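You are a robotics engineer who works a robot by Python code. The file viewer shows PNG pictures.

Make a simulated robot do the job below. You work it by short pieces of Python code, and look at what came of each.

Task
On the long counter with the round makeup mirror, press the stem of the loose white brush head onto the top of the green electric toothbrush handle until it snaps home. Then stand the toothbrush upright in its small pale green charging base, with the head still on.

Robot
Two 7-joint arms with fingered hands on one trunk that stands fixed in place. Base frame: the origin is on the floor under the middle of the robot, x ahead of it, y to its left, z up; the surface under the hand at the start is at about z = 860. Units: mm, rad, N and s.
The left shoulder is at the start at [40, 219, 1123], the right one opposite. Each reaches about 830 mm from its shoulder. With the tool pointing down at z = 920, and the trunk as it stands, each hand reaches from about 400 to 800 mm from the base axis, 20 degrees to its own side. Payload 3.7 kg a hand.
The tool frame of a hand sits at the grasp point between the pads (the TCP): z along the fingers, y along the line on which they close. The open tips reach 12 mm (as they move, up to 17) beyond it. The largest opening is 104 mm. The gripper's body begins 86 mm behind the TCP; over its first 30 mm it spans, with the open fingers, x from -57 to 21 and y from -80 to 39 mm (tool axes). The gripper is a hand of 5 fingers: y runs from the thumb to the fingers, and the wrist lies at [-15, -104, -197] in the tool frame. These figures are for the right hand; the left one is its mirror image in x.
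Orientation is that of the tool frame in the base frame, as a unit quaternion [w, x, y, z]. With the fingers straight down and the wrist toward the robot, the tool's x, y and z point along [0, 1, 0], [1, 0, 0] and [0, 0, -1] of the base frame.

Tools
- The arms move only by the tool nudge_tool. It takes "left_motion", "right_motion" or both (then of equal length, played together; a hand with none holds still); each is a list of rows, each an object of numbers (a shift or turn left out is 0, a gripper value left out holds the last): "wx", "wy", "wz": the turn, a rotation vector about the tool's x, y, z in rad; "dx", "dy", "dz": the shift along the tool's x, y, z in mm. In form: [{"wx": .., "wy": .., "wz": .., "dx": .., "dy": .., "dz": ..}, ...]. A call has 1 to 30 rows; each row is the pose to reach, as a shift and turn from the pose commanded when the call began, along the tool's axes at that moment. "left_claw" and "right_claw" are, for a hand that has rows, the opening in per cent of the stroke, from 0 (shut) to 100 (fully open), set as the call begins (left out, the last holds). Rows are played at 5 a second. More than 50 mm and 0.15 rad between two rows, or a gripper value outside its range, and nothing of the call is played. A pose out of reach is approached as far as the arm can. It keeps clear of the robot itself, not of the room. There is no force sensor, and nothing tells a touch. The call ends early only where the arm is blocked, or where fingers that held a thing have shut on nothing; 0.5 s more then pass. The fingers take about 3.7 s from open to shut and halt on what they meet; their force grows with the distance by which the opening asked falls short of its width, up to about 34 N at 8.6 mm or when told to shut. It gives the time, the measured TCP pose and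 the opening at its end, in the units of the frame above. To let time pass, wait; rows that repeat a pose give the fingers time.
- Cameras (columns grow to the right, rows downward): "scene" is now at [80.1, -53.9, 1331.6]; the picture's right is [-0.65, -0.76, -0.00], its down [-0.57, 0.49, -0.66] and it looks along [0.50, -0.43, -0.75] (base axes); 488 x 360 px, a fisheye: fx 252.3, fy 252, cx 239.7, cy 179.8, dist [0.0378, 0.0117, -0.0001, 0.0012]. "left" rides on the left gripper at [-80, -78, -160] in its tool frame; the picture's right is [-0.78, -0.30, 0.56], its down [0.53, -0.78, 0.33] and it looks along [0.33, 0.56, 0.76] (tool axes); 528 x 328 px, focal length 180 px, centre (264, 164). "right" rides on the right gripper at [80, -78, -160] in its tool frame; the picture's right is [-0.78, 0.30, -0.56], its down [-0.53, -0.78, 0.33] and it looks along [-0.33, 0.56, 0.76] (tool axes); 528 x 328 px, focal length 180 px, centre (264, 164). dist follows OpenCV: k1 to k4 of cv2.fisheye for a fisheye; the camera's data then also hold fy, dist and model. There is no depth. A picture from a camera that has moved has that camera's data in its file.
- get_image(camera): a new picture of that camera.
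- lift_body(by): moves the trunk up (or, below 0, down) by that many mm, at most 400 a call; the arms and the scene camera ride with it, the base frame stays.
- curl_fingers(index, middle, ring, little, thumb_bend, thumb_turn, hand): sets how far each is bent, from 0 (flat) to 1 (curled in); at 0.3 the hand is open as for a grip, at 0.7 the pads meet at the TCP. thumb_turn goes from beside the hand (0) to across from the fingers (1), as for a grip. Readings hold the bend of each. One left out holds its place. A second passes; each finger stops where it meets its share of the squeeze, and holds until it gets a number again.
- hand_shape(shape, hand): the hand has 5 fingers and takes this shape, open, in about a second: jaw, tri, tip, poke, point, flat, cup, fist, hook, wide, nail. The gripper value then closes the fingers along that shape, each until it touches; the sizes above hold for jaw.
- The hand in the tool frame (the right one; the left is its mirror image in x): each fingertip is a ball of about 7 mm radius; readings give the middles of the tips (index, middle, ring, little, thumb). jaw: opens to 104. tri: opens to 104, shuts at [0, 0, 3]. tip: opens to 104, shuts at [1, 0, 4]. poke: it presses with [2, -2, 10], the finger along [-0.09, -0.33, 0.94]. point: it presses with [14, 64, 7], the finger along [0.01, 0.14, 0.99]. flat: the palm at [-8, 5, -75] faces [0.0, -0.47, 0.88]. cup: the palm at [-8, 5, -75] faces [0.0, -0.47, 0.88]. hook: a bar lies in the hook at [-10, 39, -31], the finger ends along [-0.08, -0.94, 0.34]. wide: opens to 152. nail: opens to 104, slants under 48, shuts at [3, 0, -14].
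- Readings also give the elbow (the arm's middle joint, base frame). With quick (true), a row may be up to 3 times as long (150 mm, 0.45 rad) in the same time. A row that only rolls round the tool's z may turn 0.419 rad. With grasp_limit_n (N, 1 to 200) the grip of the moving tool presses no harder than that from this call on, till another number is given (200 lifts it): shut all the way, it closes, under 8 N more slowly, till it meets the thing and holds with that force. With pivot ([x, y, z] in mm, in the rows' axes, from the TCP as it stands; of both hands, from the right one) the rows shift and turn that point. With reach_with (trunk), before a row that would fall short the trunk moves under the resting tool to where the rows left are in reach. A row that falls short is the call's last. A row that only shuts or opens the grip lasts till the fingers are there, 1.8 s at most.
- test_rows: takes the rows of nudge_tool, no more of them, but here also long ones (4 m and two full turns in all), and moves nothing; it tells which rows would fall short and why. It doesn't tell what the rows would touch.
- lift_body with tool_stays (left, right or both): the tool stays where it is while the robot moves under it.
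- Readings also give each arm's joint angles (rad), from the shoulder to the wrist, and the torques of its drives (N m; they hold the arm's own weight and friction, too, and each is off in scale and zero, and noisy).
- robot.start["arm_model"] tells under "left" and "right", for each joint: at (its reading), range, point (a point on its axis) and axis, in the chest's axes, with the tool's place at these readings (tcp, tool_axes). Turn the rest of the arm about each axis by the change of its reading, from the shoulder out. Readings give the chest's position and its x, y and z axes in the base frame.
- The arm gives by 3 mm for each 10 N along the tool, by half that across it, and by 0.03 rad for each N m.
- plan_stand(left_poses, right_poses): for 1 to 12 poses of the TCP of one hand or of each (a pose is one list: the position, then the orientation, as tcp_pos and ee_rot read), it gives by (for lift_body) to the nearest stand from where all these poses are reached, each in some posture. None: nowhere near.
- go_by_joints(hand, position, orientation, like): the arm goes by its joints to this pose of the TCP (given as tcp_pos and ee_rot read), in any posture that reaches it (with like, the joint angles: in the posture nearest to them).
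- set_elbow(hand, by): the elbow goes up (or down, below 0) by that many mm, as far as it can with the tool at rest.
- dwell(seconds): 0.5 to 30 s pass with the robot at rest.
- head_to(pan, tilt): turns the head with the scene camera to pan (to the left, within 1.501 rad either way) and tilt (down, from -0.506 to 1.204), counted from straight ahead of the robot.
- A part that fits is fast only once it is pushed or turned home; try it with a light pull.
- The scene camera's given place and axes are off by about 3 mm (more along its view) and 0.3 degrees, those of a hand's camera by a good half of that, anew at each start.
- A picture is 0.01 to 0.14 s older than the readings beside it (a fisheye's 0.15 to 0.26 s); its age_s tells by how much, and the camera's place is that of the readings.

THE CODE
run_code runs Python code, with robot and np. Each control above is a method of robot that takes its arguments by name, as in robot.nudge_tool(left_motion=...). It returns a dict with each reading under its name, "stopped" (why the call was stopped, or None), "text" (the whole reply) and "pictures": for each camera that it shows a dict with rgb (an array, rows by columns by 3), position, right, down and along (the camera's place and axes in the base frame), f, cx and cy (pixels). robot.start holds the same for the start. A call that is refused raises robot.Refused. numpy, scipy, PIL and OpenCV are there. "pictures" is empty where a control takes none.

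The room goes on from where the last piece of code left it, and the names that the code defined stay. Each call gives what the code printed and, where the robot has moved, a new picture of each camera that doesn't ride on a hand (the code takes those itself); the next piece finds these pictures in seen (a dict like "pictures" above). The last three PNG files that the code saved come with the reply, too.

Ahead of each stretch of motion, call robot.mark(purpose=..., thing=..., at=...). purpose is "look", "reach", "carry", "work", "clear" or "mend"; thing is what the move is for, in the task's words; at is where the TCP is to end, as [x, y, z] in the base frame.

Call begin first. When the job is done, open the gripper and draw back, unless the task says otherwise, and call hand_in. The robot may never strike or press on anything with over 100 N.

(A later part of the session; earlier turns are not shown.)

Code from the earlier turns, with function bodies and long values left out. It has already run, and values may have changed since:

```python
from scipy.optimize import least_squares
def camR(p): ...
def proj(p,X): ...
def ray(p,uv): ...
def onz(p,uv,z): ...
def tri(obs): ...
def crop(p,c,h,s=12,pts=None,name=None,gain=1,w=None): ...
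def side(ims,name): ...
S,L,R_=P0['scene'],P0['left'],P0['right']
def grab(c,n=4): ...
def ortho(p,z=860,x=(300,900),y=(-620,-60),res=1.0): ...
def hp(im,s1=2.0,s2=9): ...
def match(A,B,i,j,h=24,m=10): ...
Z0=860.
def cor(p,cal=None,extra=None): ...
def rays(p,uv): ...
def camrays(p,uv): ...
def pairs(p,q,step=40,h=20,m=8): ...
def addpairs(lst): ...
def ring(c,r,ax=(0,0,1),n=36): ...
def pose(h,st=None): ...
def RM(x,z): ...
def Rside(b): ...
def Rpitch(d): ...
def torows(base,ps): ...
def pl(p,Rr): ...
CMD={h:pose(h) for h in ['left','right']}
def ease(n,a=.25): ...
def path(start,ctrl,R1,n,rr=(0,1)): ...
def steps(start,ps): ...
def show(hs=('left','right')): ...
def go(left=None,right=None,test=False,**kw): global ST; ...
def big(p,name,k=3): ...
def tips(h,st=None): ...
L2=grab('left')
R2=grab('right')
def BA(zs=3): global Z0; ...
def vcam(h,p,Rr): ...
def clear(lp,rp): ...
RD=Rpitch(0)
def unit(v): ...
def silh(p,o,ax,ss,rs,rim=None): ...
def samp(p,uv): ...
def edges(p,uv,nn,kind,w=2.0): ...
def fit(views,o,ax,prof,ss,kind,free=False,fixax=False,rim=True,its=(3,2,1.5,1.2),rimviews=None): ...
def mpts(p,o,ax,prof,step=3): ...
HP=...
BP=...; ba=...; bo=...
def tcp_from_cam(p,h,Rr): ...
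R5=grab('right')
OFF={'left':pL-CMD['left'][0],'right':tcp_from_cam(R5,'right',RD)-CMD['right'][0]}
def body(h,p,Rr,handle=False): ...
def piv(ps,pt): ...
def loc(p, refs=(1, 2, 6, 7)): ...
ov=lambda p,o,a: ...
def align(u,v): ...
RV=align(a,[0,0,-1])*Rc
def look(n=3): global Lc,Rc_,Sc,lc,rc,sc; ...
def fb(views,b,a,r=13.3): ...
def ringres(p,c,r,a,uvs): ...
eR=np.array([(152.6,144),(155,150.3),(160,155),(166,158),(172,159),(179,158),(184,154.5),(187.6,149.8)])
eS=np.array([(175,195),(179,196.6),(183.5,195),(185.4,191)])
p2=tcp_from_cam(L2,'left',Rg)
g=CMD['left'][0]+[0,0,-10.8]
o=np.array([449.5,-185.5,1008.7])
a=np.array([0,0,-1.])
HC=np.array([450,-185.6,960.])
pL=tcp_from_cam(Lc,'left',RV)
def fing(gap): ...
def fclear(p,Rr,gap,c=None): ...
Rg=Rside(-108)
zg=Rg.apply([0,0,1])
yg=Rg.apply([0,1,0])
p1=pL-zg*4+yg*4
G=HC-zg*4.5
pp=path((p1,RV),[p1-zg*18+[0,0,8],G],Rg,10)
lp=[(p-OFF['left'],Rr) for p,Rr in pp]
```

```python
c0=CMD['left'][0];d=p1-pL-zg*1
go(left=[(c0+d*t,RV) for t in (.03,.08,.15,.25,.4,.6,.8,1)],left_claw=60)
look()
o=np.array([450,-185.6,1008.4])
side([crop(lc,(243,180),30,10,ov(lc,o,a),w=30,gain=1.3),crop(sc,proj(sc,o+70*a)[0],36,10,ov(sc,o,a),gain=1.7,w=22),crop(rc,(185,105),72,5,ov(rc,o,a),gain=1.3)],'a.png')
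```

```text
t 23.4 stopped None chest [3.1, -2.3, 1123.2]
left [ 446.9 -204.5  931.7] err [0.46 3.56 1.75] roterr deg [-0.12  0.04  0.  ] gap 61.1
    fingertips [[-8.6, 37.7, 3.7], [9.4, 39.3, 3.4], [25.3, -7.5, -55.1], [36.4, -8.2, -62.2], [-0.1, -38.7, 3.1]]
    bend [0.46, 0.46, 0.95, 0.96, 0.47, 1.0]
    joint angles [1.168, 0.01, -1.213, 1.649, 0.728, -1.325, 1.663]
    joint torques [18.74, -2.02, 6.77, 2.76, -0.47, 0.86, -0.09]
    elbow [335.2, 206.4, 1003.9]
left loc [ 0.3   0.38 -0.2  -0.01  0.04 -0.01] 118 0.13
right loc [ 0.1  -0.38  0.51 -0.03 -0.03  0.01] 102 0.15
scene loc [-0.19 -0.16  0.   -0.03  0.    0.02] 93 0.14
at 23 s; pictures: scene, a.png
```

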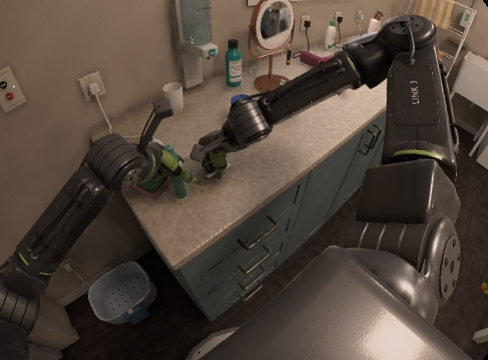

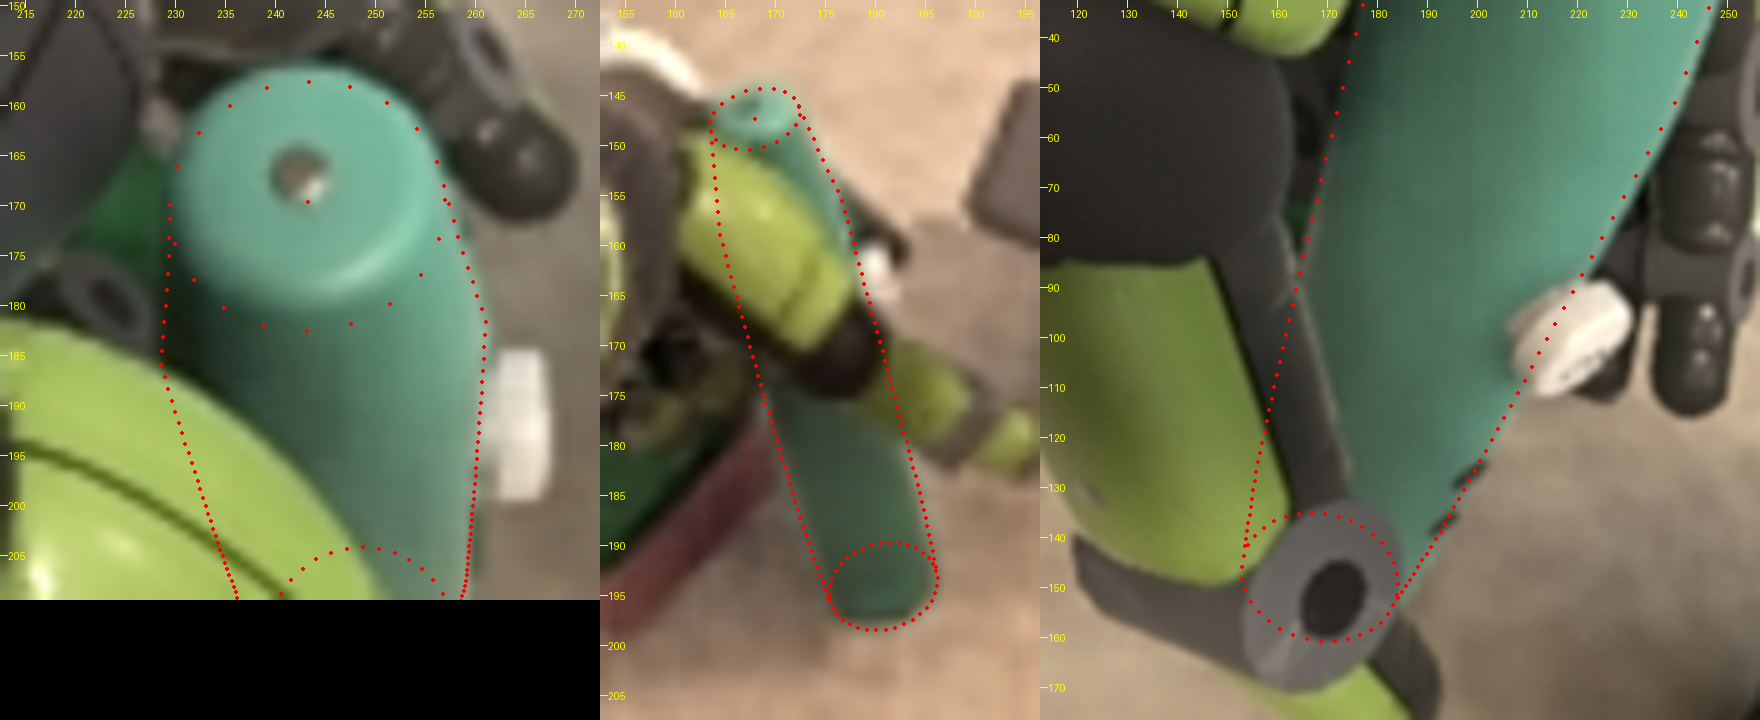

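```python
HC=np.array([450.4,-185.4,960.]);G=HC-zg*4.5
pL=tcp_from_cam(Lc,'left',RV);OFF['left']=(pL-CMD['left'][0]+OFF['left'])/2;print(OFF)
pp=path((CMD['left'][0]+OFF['left'],RV),[p1-zg*18+[0,0,8],G],Rg,10)
robot.mark(purpose='mend',thing='green electric toothbrush handle',at=G.tolist())
go(left=[(p-OFF['left'],Rr) for p,Rr in pp])
look()
pL=tcp_from_cam(Lc,'left',Rg);print(pL)
o,a,HP2=fit([lc,rc,sc],[450.4,-185.4,1008.5],[0,0,-1],HP,np.arange(2,147,2.),'green',its=(3,2,1.5),fixax=True,free=True)
print('handle in tool',Rg.inv().apply(o-pL))
side([crop(lc,(275,195),45,8,ov(lc,o,a),w=50,gain=1.3),crop(sc,proj(sc,o+70*a)[0],36,10,ov(sc,o,a),gain=1.7,w=22),crop(rc,(190,95),72,5,ov(rc,o,a),gain=1.3,w=60)],'a.png')
big(Lc,'b.png',2)
```

```text
{'left': array([-0.02,  2.77,  1.25]), 'right': array([ 0.33,  0.58, -0.75])}

t 26.0 stopped None chest [1.3, -1.0, 1123.2]
left [ 452.2 -180.8  960.1] err [0.39 3.09 1.35] roterr deg [0.07 0.05 0.22] gap 61.1
    fingertips [[-8.6, 37.7, 3.7], [9.4, 39.3, 3.4], [25.3, -7.5, -55.1], [36.4, -8.2, -62.2], [-0.1, -38.7, 3.1]]
    bend [0.46, 0.46, 0.95, 0.96, 0.47, 1.0]
    joint angles [1.129, 0.363, -1.578, 1.627, 1.55, 0.148, 1.173]
    joint torques [18.88, -0.34, 7.15, 2.89, -0.19, 1.3, -0.06]
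    elbow [316.3, 313.4, 993.6]
left loc [0.78 0.42 1.11 0.11 0.02 0.04] 58 0.19
right loc [ 0.08 -0.25  0.56 -0.01 -0.02 -0.01] 108 0.15
scene loc [-0.33 -0.38  0.29 -0.04  0.02  0.02] 126 0.17
[ 451.07 -182.34  958.71]
fit o [ 451.13 -185.66 1008.85] ax [   0.    0. -100.] r [ 8.77 10.9  13.49 13.49 13.67 13.84 13.41] n [63, 58, 117] mad 0.27
handle in tool [-50.14   1.09   3.14]
at 26 s; pictures: scene, a.png, b.png
```

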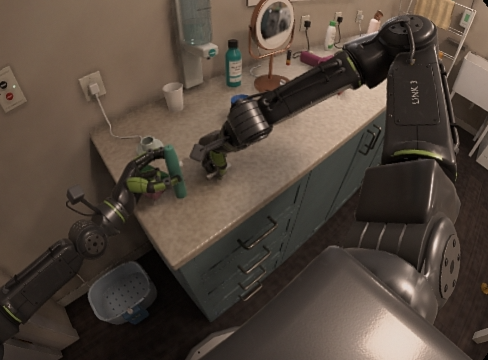

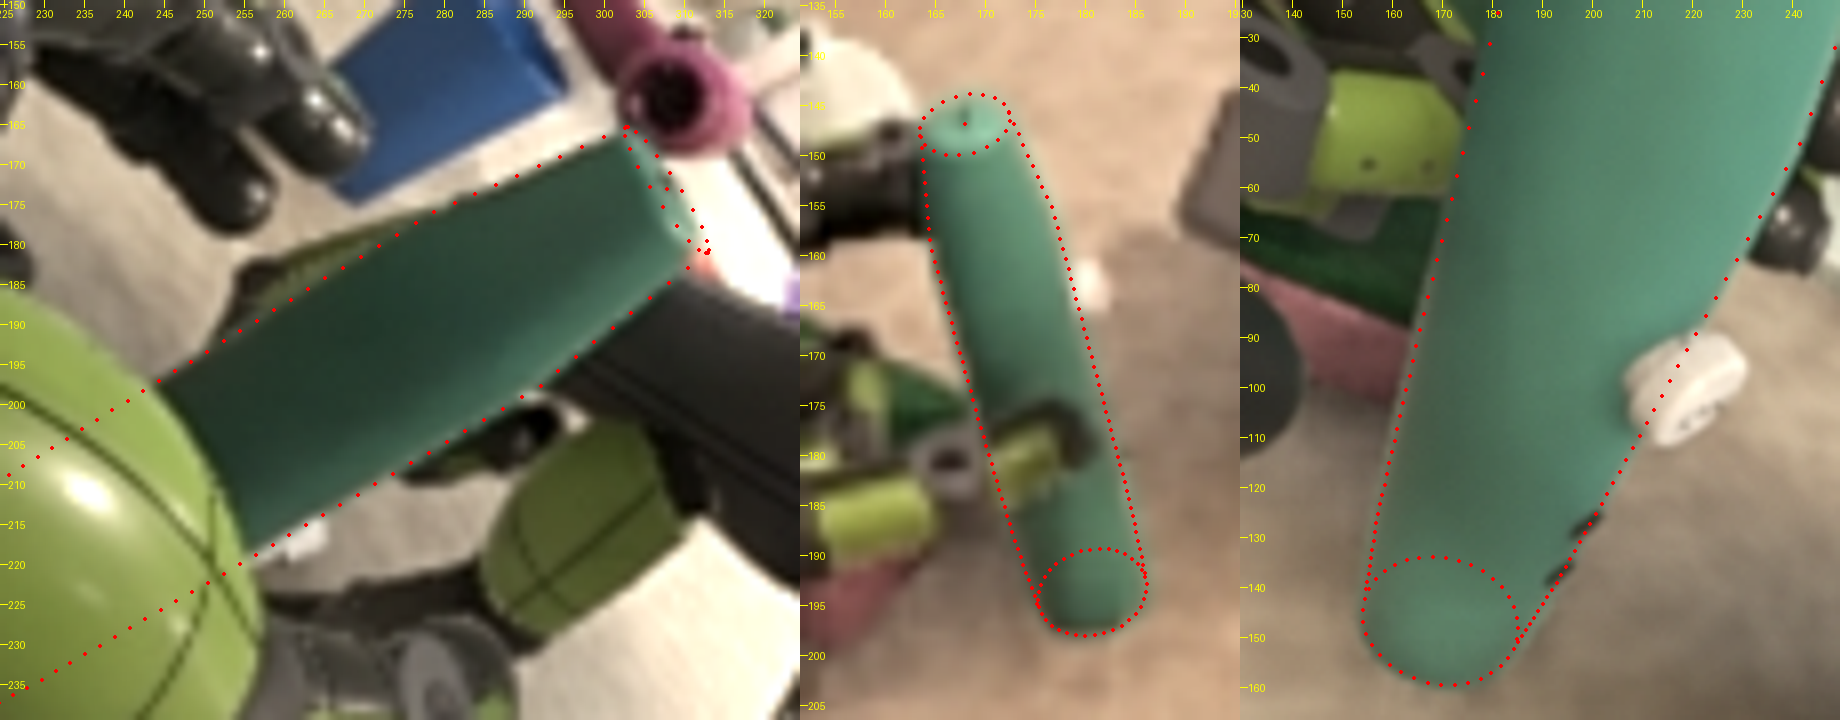

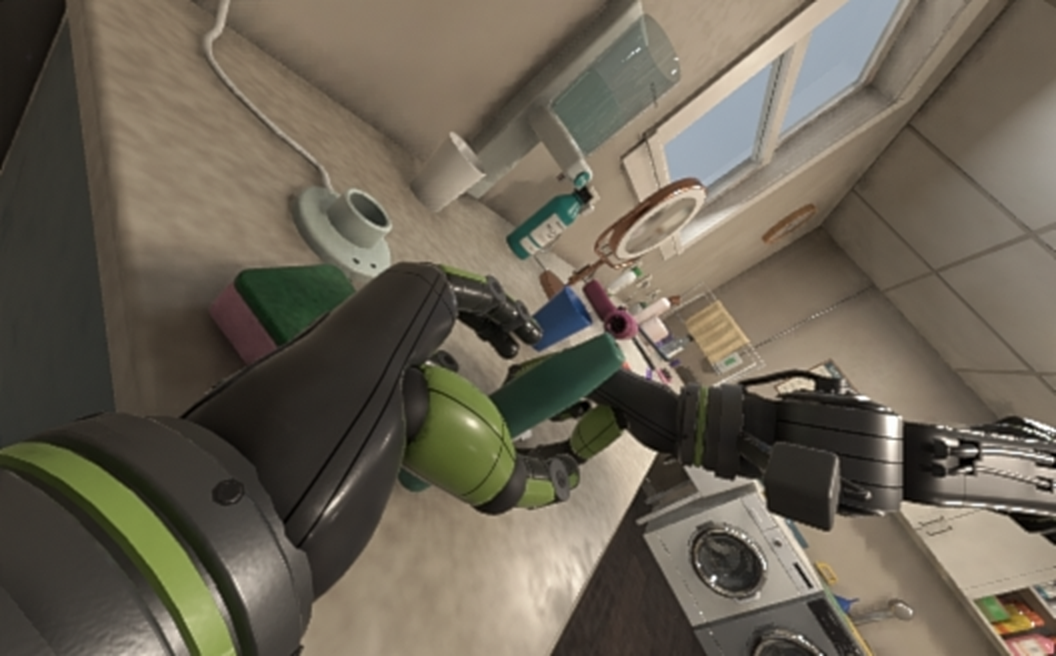

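```python
HT=np.array([451.1,-185.6,1008.6])
for bR in (20,45,66):
    Rt=Rside(bR);c0=CMD['right'][0]+[0,0,30]
    T=HT+[0,0,26+22]-Rt.apply([0,0,4])
    rp=path((c0,RD),[c0+[0,-40,130],T+[0,-90,50],T],Rt,26,rr=(.05,.97))
    print(bR,steps((c0,RD),rp));go(right=[(c0,RD)]+rp,test=True)
    HO,HA=Rg.inv().apply(HT-CMD['left'][0]),np.array([1,0,0.])
    print(clear([CMD['left']]*26,rp))
    print('cup',[round(min(np.linalg.norm(q-np.array([554,-466,min(q[2],940)]))-rr-45 for q,rr in body('right',*x))) for x in rp])
    print('low',[round(min(q[2]-rr for q,rr in body('right',*x))) for x in rp])
```

```text
20 (np.float64(15.695887886183032), 0.12229833481837762)
every row is in reach
right fingertips at the last pose, as now bent (base frame): [[445.0, -168.0, 1048.0], [445.0, -168.0, 1065.0], [398.0, -211.0, 1081.0], [392.0, -214.0, 1092.0], [456.0, -201.0, 1056.0]]
[66, 67, 68, 68, 69, 72, 71, 70, 70, 71, 72, 73, 74, 74, 72, 70, 66, 62, 56, 50, 44, 39, 35, 32, 31, 30]
cup [98, 97, 96, 98, 104, 112, 123, 136, 147, 154, 159, 165, 171, 177, 184, 192, 199, 207, 211, 214, 217, 213, 202, 198, 199, 200]
low [891, 897, 905, 917, 931, 947, 961, 975, 988, 1000, 1011, 1021, 1029, 1030, 1020, 1010, 1000, 989, 979, 969, 960, 953, 948, 944, 942, 941]
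45 (np.float64(15.701061358901603), 0.13752739587996943)
every row is in reach
right fingertips at the last pose, as now bent (base frame): [[439.0, -172.0, 1048.0], [439.0, -172.0, 1065.0], [414.0, -231.0, 1081.0], [410.0, -236.0, 1092.0], [463.0, -197.0, 1056.0]]
[66, 67, 68, 68, 69, 73, 71, 71, 72, 74, 77, 78, 77, 76, 74, 71, 68, 64, 59, 53, 46, 41, 36, 33, 31, 30]
cup [98, 97, 96, 98, 103, 111, 122, 134, 147, 152, 156, 161, 167, 174, 181, 184, 186, 188, 188, 172, 151, 134, 121, 115, 117, 118]
low [891, 897, 905, 917, 931, 946, 961, 974, 987, 999, 1009, 1019, 1027, 1017, 1007, 996, 987, 977, 969, 961, 954, 950, 946, 944, 942, 941]
66 (np.float64(15.704191158674766), 0.15093921978767572)
every row is in reach
right fingertips at the last pose, as now bent (base frame): [[435.0, -177.0, 1048.0], [435.0, -177.0, 1065.0], [433.0, -241.0, 1081.0], [431.0, -247.0, 1092.0], [467.0, -192.0, 1056.0]]
[66, 67, 68, 68, 70, 74, 72, 73, 75, 79, 79, 78, 78, 77, 76, 74, 70, 66, 61, 55, 48, 42, 37, 33, 31, 30]
cup [98, 97, 96, 98, 102, 110, 120, 132, 144, 150, 154, 159, 165, 167, 168, 169, 163, 145, 126, 108, 87, 70, 58, 54, 56, 57]
low [891, 897, 905, 917, 932, 946, 960, 973, 986, 997, 1008, 1018, 1016, 1005, 994, 983, 974, 965, 958, 953, 949, 946, 945, 944, 942, 941]
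at 26 s; pictures: scene
```

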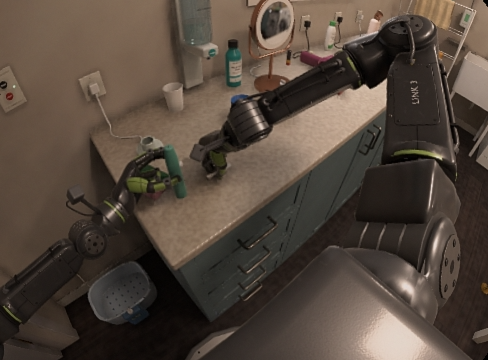

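```python
robot.mark(purpose='reach',thing='loose white brush head',at=[448.6,-286.8,872.6])
go(right=[CMD['right']],right_claw=0,grasp_limit_n=6)
look(2)
side([crop(rc,(252,195),32,14,mpts(rc,bo,ba,BP),gain=1.6),crop(sc,(216,168),20,16,gain=1.8)],'a.png')
```

```text
t 27.3 stopped None chest [1.4, -1.0, 1123.2]
right [ 449.2 -287.   873.6] err [ 0.6  0.4 -0.1] roterr deg [0.08 0.08 0.  ] gap 8.5
    fingertips [[8.8, 9.5, 4.3], [-8.8, 10.9, 4.1], [-24.9, -7.3, -58.0], [-35.7, -7.8, -64.9], [0.1, -13.2, 2.5]]
    bend [0.67, 0.67, 0.97, 0.99, 0.66, 1.0]
    joint angles [-0.805, 2.135, 0.419, 2.182, 0.841, -0.728, 1.473]
    joint torques [7.14, 3.98, 6.45, -0.59, -0.64, -0.07, 0.05]
    elbow [184.5, -483.4, 1231.8]
left loc [ 1.11 -0.6   1.92  0.04  0.07  0.  ] 55 0.2
right loc [-0.04 -0.13  0.68  0.   -0.02  0.01] 107 0.19
scene loc [-0.15  0.01 -0.06 -0.01  0.01  0.02] 124 0.14
at 27 s; pictures: scene, a.png
```

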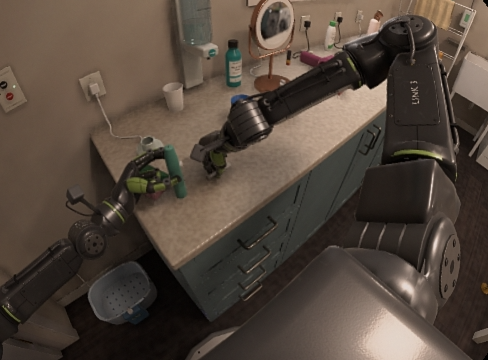

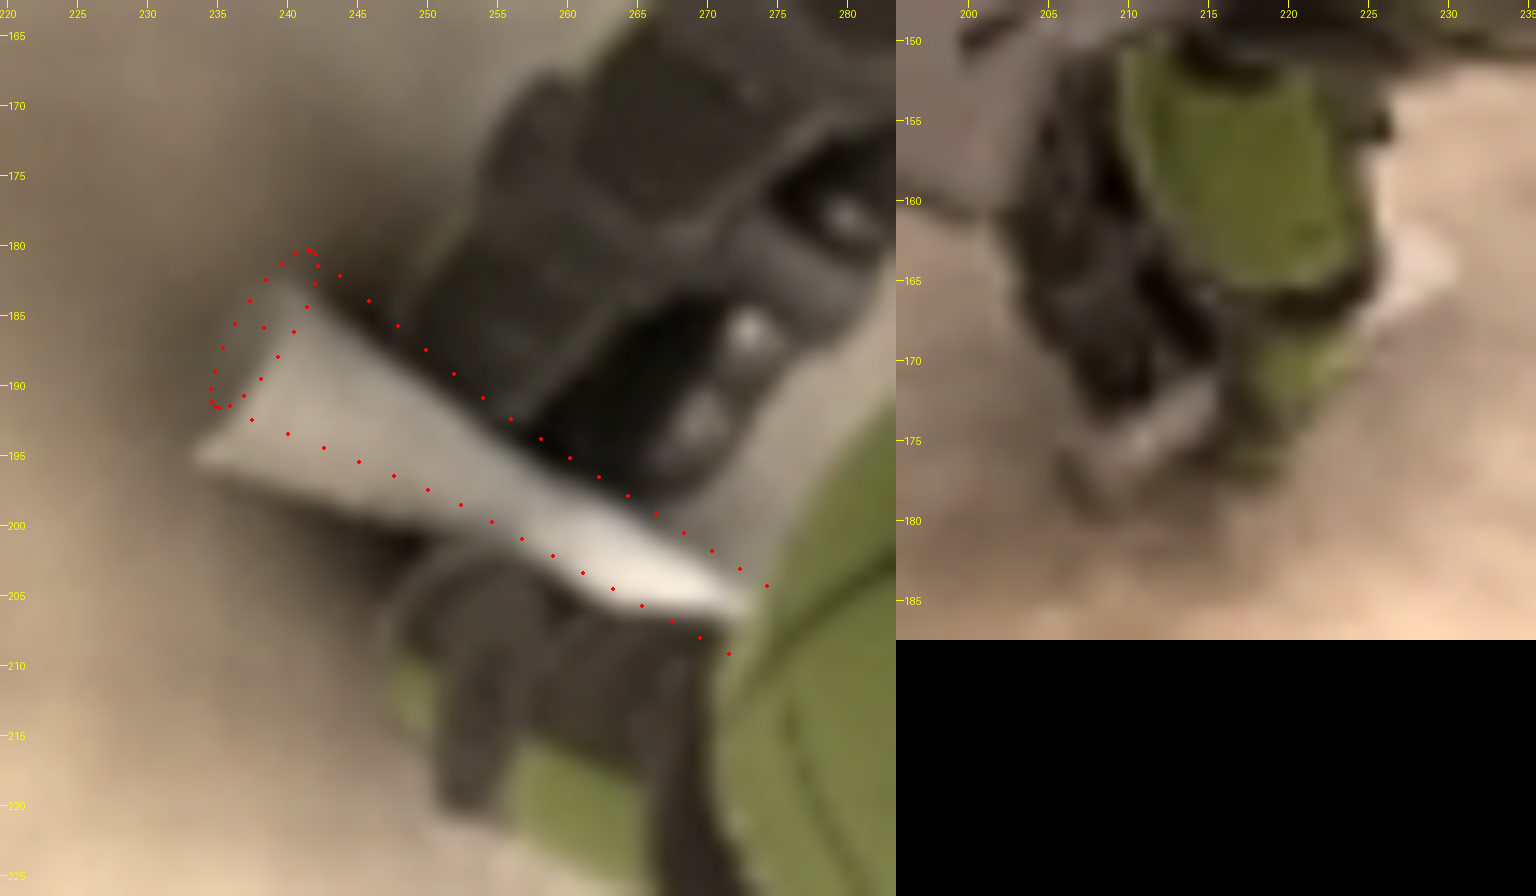

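```python
robot.mark(purpose='carry',thing='loose white brush head',at=(HT+[0,0,45]).tolist())
c0=CMD['right'][0]
go(right=[(c0+[0,0,z],RD) for z in (4,12,20,28)])
look(3)
pR=tcp_from_cam(Rc_,'right',RD);print(pR)
o,a,_=fit([rc,sc],pR+RD.apply([26.5,-3,3]),RD.apply([-1,.08,0]),BP,np.arange(2,40,1.),'white',its=(3,2,1.5),rim=False)
print(RD.inv().apply(o-pR),RD.inv().apply(a))
side([crop(rc,(252,195),26,14,mpts(rc,o,a,BP),gain=1.3),crop(sc,proj(sc,o+30*a)[0],20,16,mpts(sc,o,a,BP),gain=1.8),crop(lc,proj(lc,o+30*a)[0],20,12,mpts(lc,o,a,BP),gain=1.3)],'a.png')
```

```text
t 29.2 stopped None chest [1.6, -1.2, 1123.2]
right [ 449.3 -286.5  900.5] err [ 0.7  0.9 -1.2] roterr deg [0.08 0.08 0.  ] gap 8.1
    fingertips [[8.8, 9.5, 4.3], [-8.1, 10.9, 4.1], [-24.6, -5.4, -64.6], [-37.4, -5.5, -71.1], [0.1, -13.2, 2.5]]
    bend [0.67, 0.67, 1.0, 1.0, 0.66, 1.0]
    joint angles [-0.686, 2.142, 0.393, 2.196, 0.972, -0.735, 1.389]
    joint torques [7.45, 5.19, 7.42, -0.76, -0.65, 0.04, 0.11]
    elbow [165.0, -480.1, 1251.4]
left loc [ 0.92 -0.74  1.96  0.03  0.07  0.01] 56 0.22
right loc [ 0.68 -0.5   1.5   0.05 -0.    0.07] 106 0.15
scene loc [-0.39 -0.26 -0.12 -0.04  0.03  0.01] 117 0.17
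[ 448.92 -286.86  902.29]
fit o [ 443.14 -260.52  901.57] ax [ -2.25 -99.9    3.8 ] r [6.7  5.13 3.8  3.41 3.04] n [16, 3] mad 0.12
[26.34 -5.78  0.72] [-1.   -0.02 -0.04]
at 29 s; pictures: scene, a.png
```

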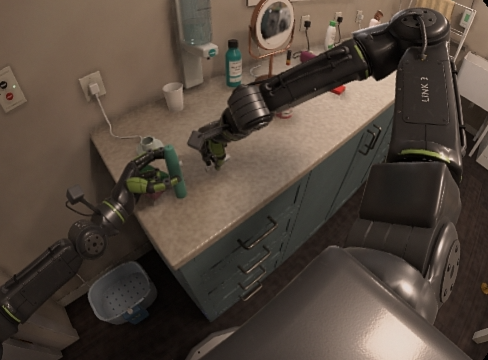

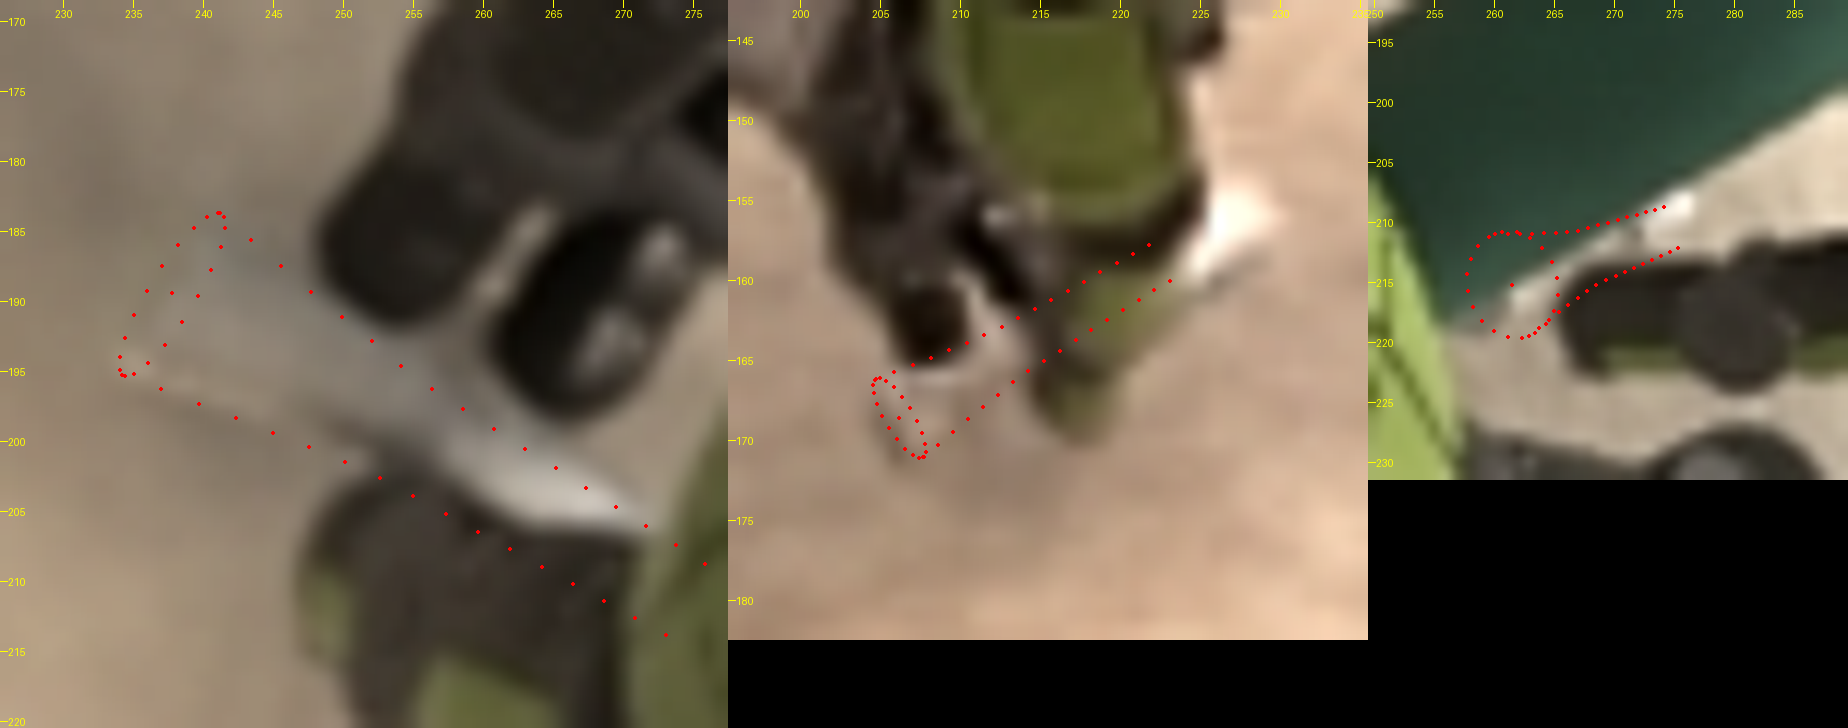

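```python
r5=cor(R5);p5=tcp_from_cam(R5,'right',RD)
e0=onz(r5,(236.2,188.8),869.2);e1=onz(r5,(266,202.7),868.7)
BO,BA_=RD.inv().apply(e0-p5),RD.inv().apply(unit(e1-e0));print(BO,BA_)
Rt=Rside(66);Rt=align(Rt.apply(BA_),[0,0,1])*Rt
c0=CMD['right'][0];T=HT+[0,0,20]-Rt.apply(BO)
rp=path(CMD['right'],[c0+[0,-30,120],T+[0,-70,45],T],Rt,27,rr=(.03,.98))
print(steps(CMD['right'],rp),min(clear([CMD['left']]*27,rp)))
t=robot.test_rows(right_motion=torows(CMD['right'],rp));print(t['text'])
if t['text'].startswith('every'):
    go(right=rp)
    look(4)
    big(Lc,'a.png');big(Rc_,'b.png');big(Sc,'c.png')
```

```text
[27.21 -4.76  3.75] [-0.99  0.1   0.01]
(np.float64(14.558222803671311), 0.13732581991140486) 32
every row is in reach
right fingertips at the last pose, as now bent (base frame): [[439.0, -179.0, 1048.0], [440.0, -179.0, 1065.0], [428.0, -250.0, 1079.0], [426.0, -256.0, 1091.0], [460.0, -189.0, 1054.0]]

t 35.3 stopped None chest [2.3, -1.6, 1121.9]
right [ 447.7 -186.8 1054.8] err [ 0.06  1.75 -1.3 ] roterr deg [ 0.1   0.19 -0.1 ] gap 8.5
    fingertips [[8.8, 9.5, 4.3], [-9.1, 11.5, 3.8], [-25.4, -5.2, -65.1], [-37.4, -5.5, -71.1], [0.1, -13.2, 2.5]]
    bend [0.67, 0.67, 1.0, 1.0, 0.66, 1.0]
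    joint angles [1.075, 1.114, -1.094, 1.536, -0.14, 1.424, 0.082]
    joint torques [8.75, 3.3, 9.13, 0.96, 1.66, 0.03, 0.09]
    elbow [181.5, -494.5, 1056.3]
left loc [ 1.23 -0.66  2.02  0.05  0.05 -0.02] 59 0.19
no match
scene loc [ 0.04 -0.16  0.13 -0.02 -0.01  0.01] 55 0.15
at 35 s; pictures: scene, a.png, b.png, c.png
```

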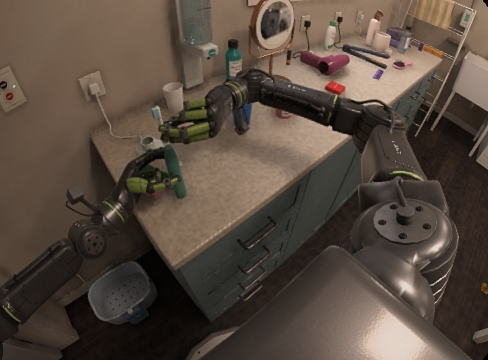

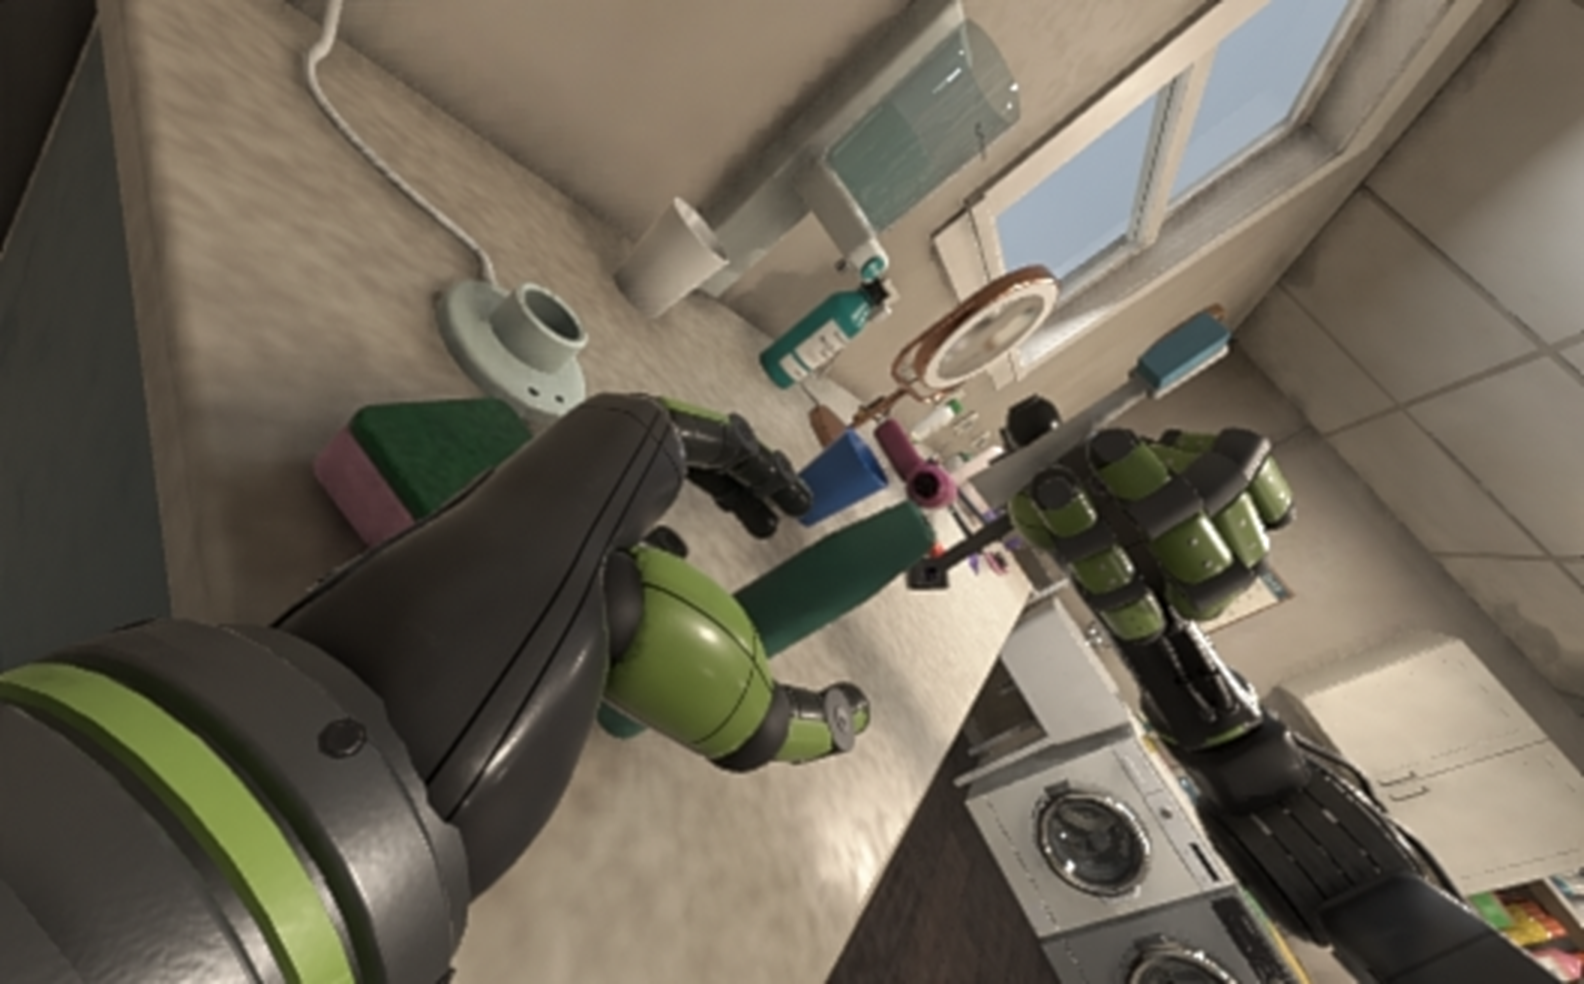

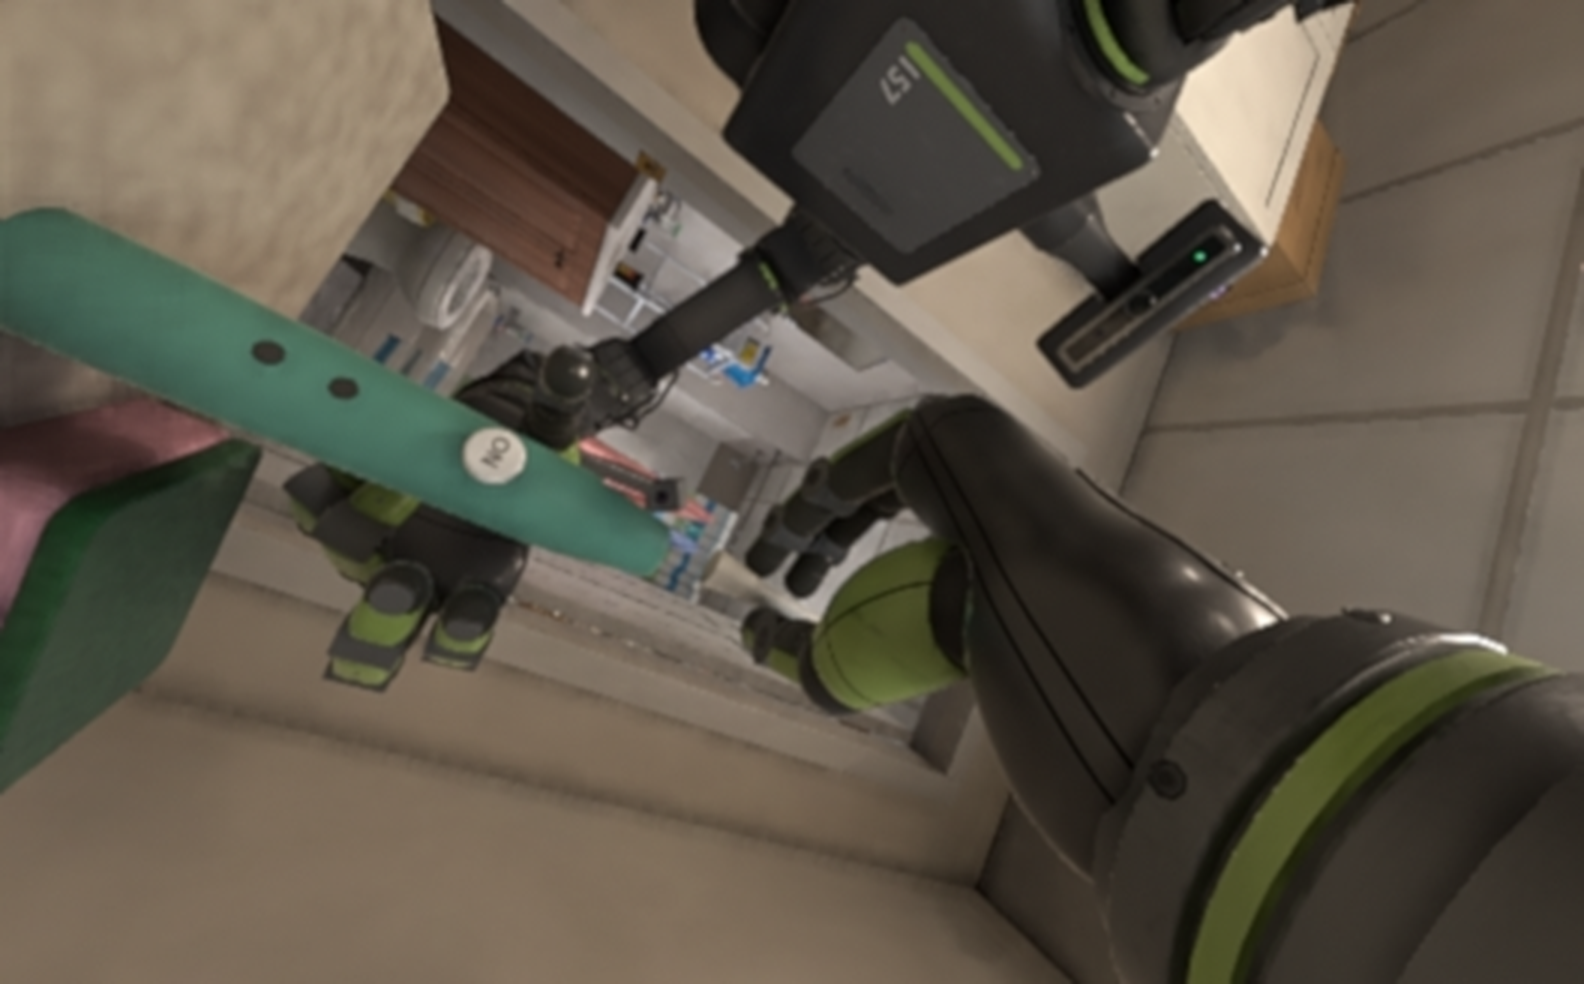

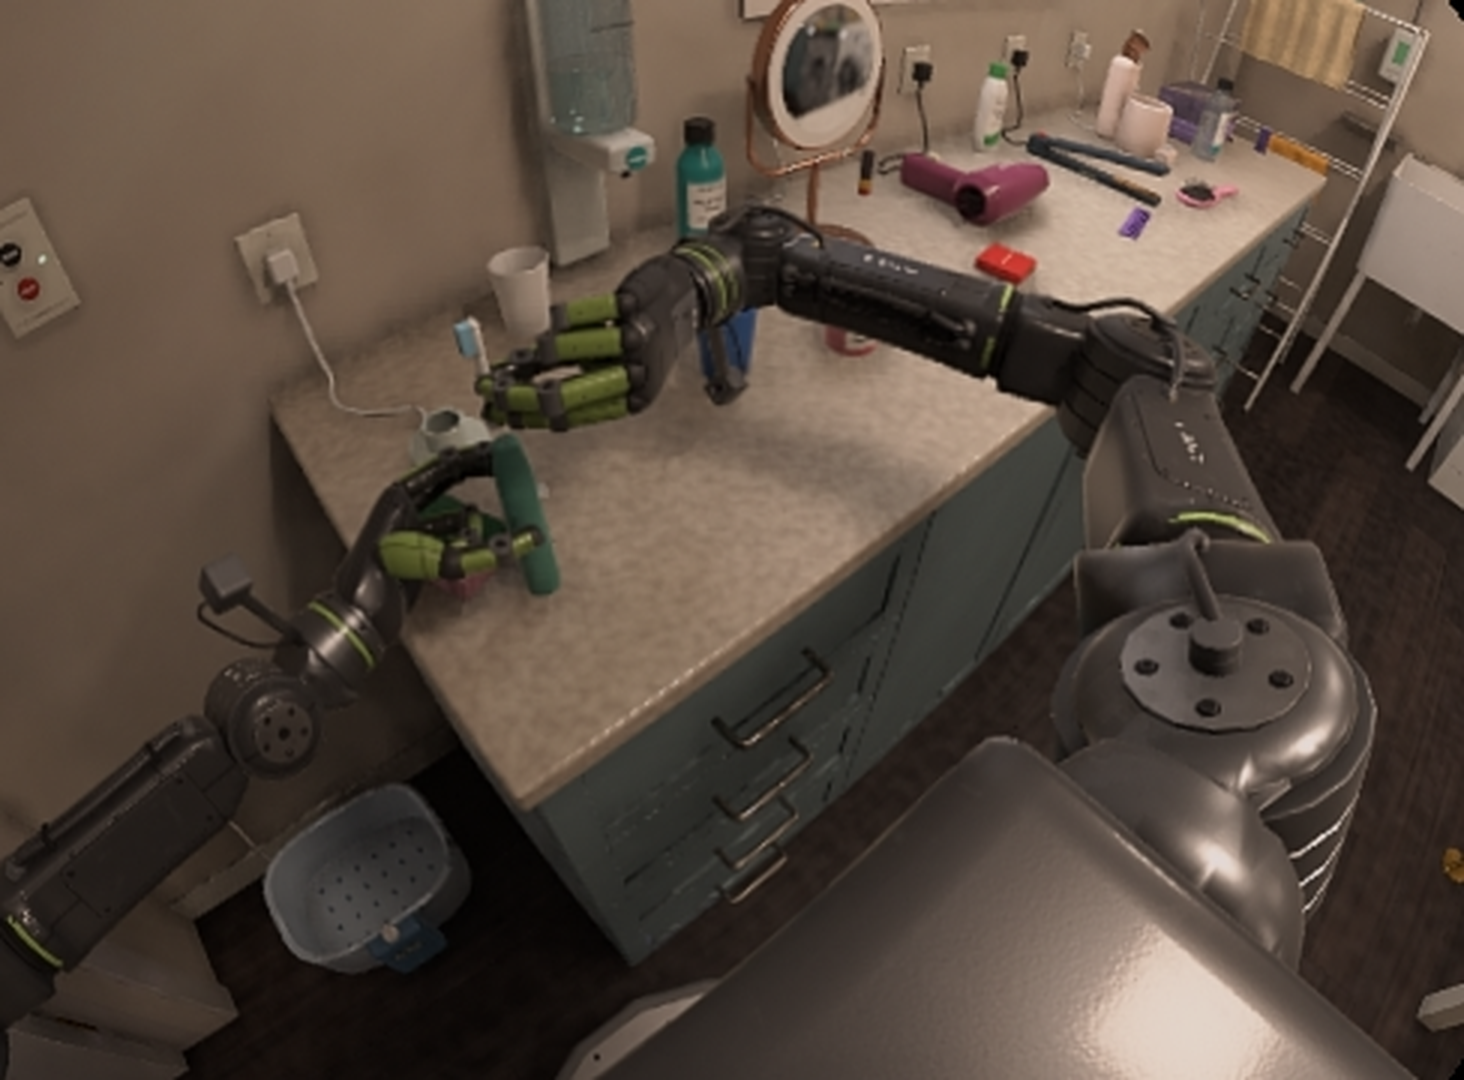

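```python
HP=(HP[0],np.array([8.9,10.8,13.1,13.4,13.6,13.7,13.5]))
UP=np.array([0,0,1.])
def jointview(bo_,ba_,ho_,ha_,name='a.png',pts=True):
    f=lambda p:(np.vstack([mpts(p,bo_,ba_,BP),bo_+np.outer([52,73],ba_),mpts(p,ho_,ha_,HP)]) if pts else None)
    side([crop(lc,(350,145),50,9,f(lc),w=68,gain=1.6),crop(sc,(163,133),32,14,f(sc),w=20,gain=1.6)],name)
    side([crop(lc,(322,166),22,18,f(lc),w=26,gain=1.3),crop(rc,(234,188),22,18,f(rc),w=28,gain=1.6)],'b.png')
jointview(HT+[0,.6,19.3],UP,HT,-UP)
```

```text
at 35 s; pictures: a.png, b.png
```

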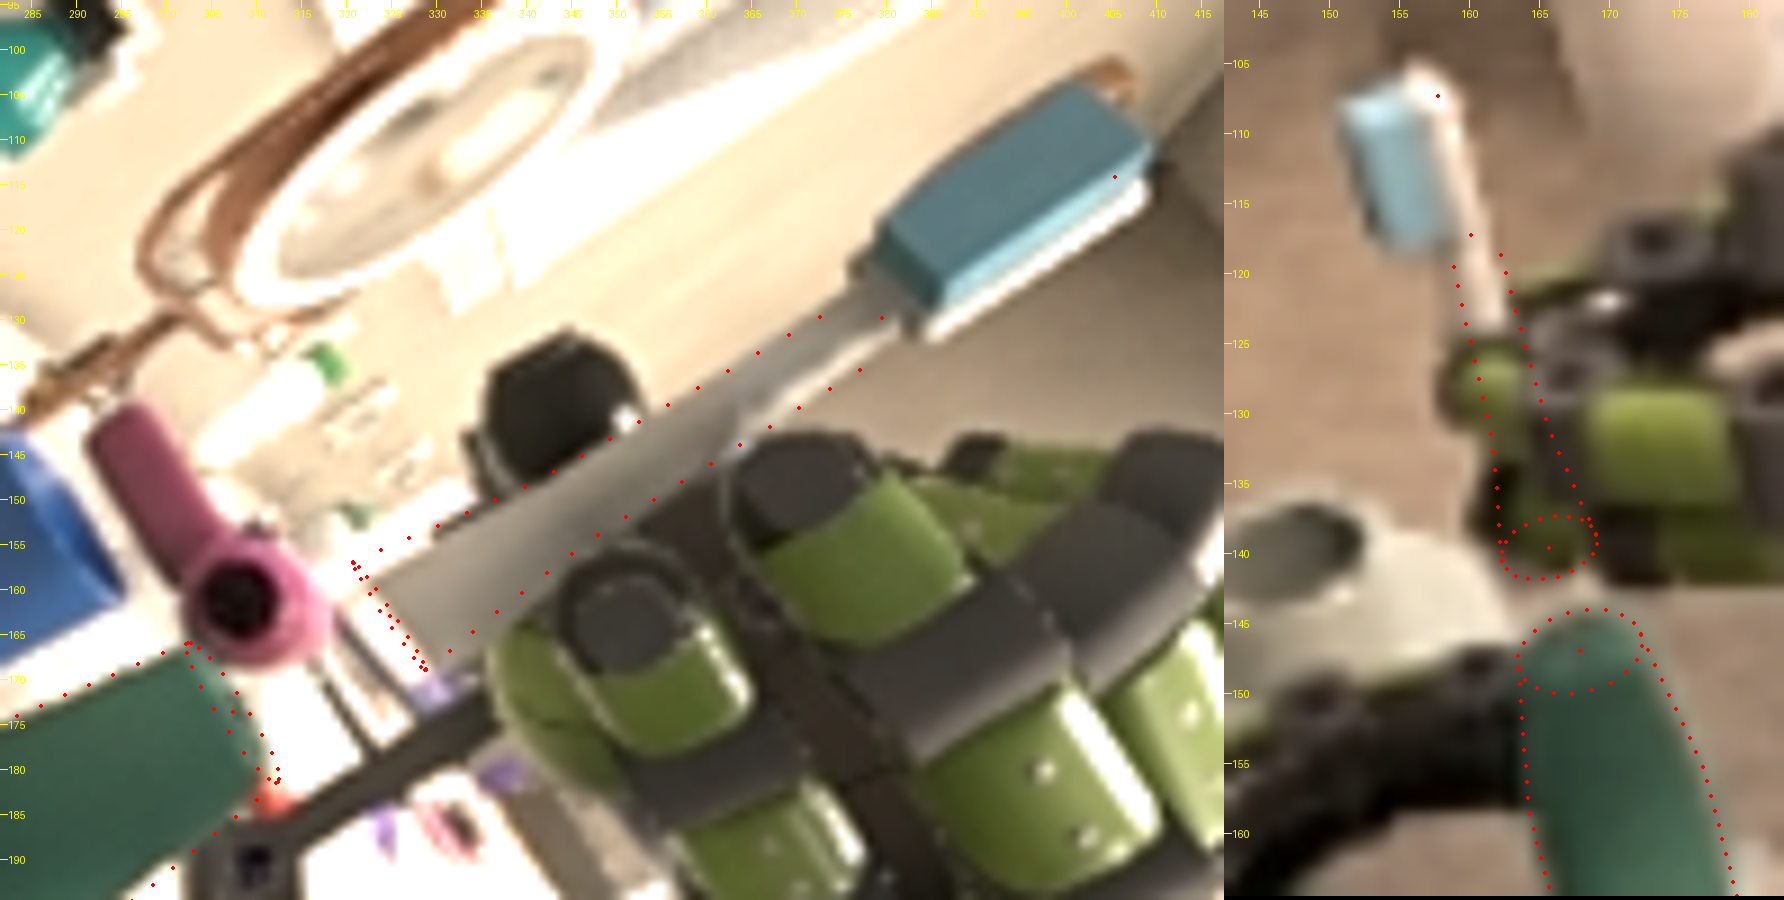

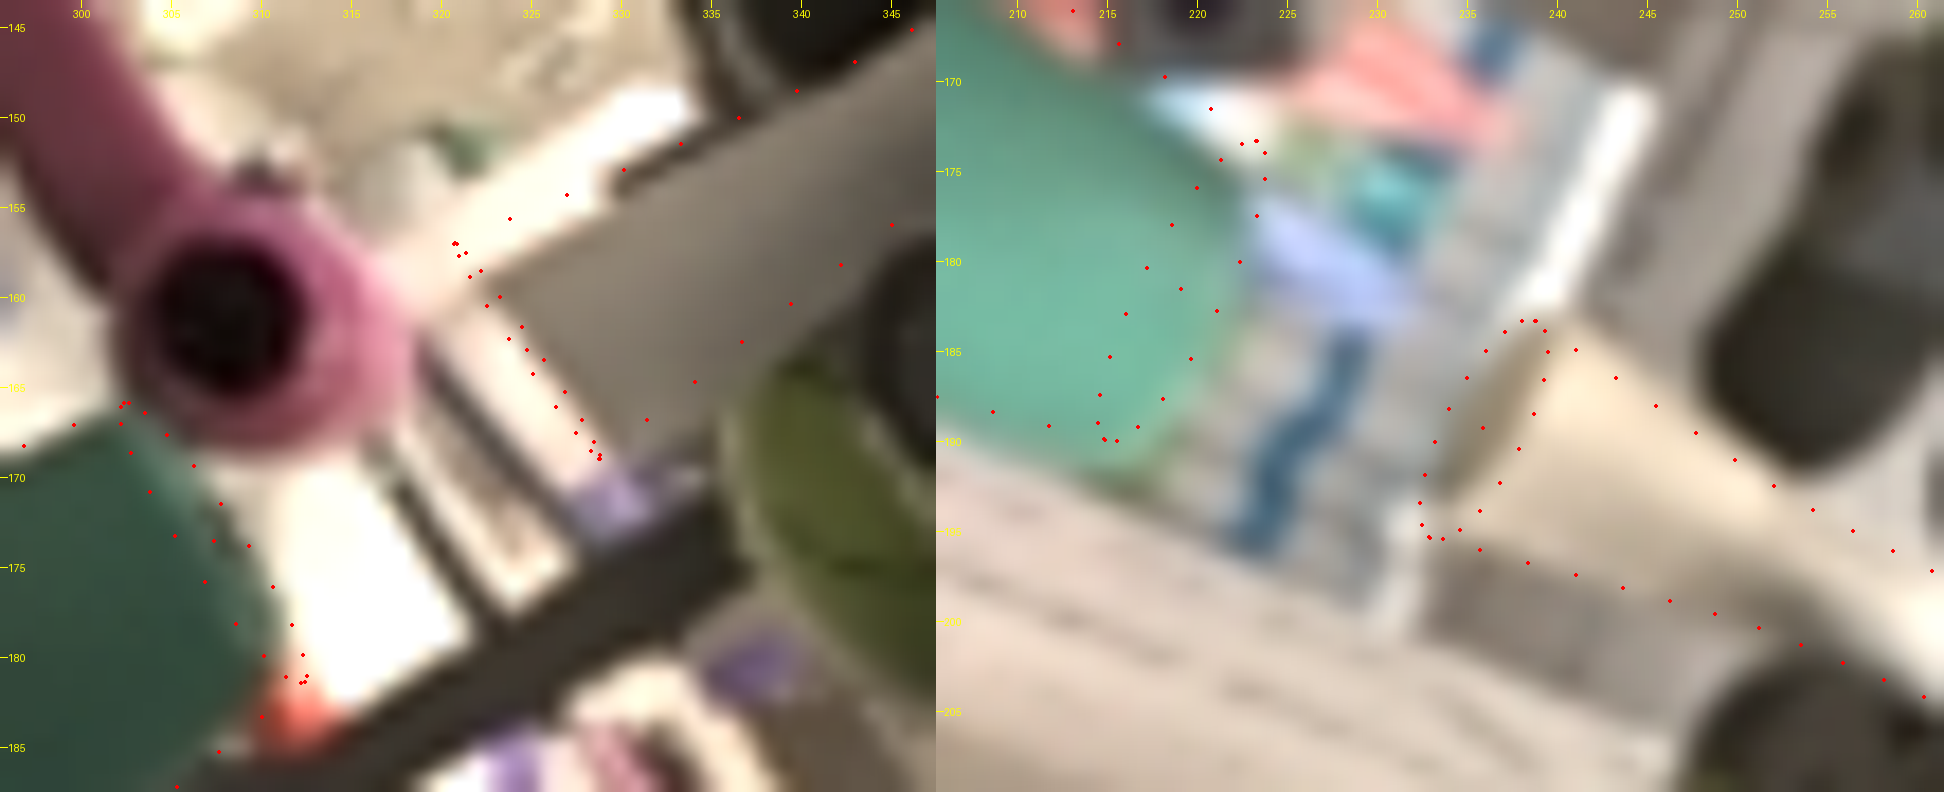

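```python
PRE=(lc,rc,sc)
robot.mark(purpose='reach',thing='green electric toothbrush handle',at=G.tolist())
g=CMD['left'][0]+yg*1.8
go(left=[(g,Rg)]*5,left_claw=0,grasp_limit_n=8)
look(4)
jointview(HT+[0,.6,19.3],UP,HT,-UP)
side([crop(rc,(125,140),90,5,ov(rc,HT,-UP),w=125,gain=1.4),crop(sc,(172,172),36,12,ov(sc,HT,-UP),gain=1.7,w=22)],'c.png')
```

```text
t 37.4 stopped None chest [2.4, -1.7, 1121.9]
left [ 453.6 -182.6  960.4] err [0.07 1.85 1.65] roterr deg [0.18 0.03 0.1 ] gap 22.7
    fingertips [[-9.0, 15.3, 3.6], [7.5, 16.2, 3.9], [24.5, -7.1, -58.1], [35.2, -7.4, -64.8], [0.1, -21.6, 2.5]]
    bend [0.63, 0.63, 0.97, 0.98, 0.59, 1.0]
    joint angles [1.136, 0.36, -1.581, 1.62, 1.527, 0.15, 1.199]
    joint torques [18.03, -0.84, 7.36, 2.85, -0.13, 1.37, -0.09]
    elbow [315.9, 311.1, 995.8]
left loc [-0.54  0.53  1.53  0.06  0.03 -0.01] 68 0.17
no match
scene loc [ 0.23 -0.07 -0.   -0.02 -0.02 -0.  ] 56 0.13
at 37 s; pictures: scene, a.png, b.png, c.png
```

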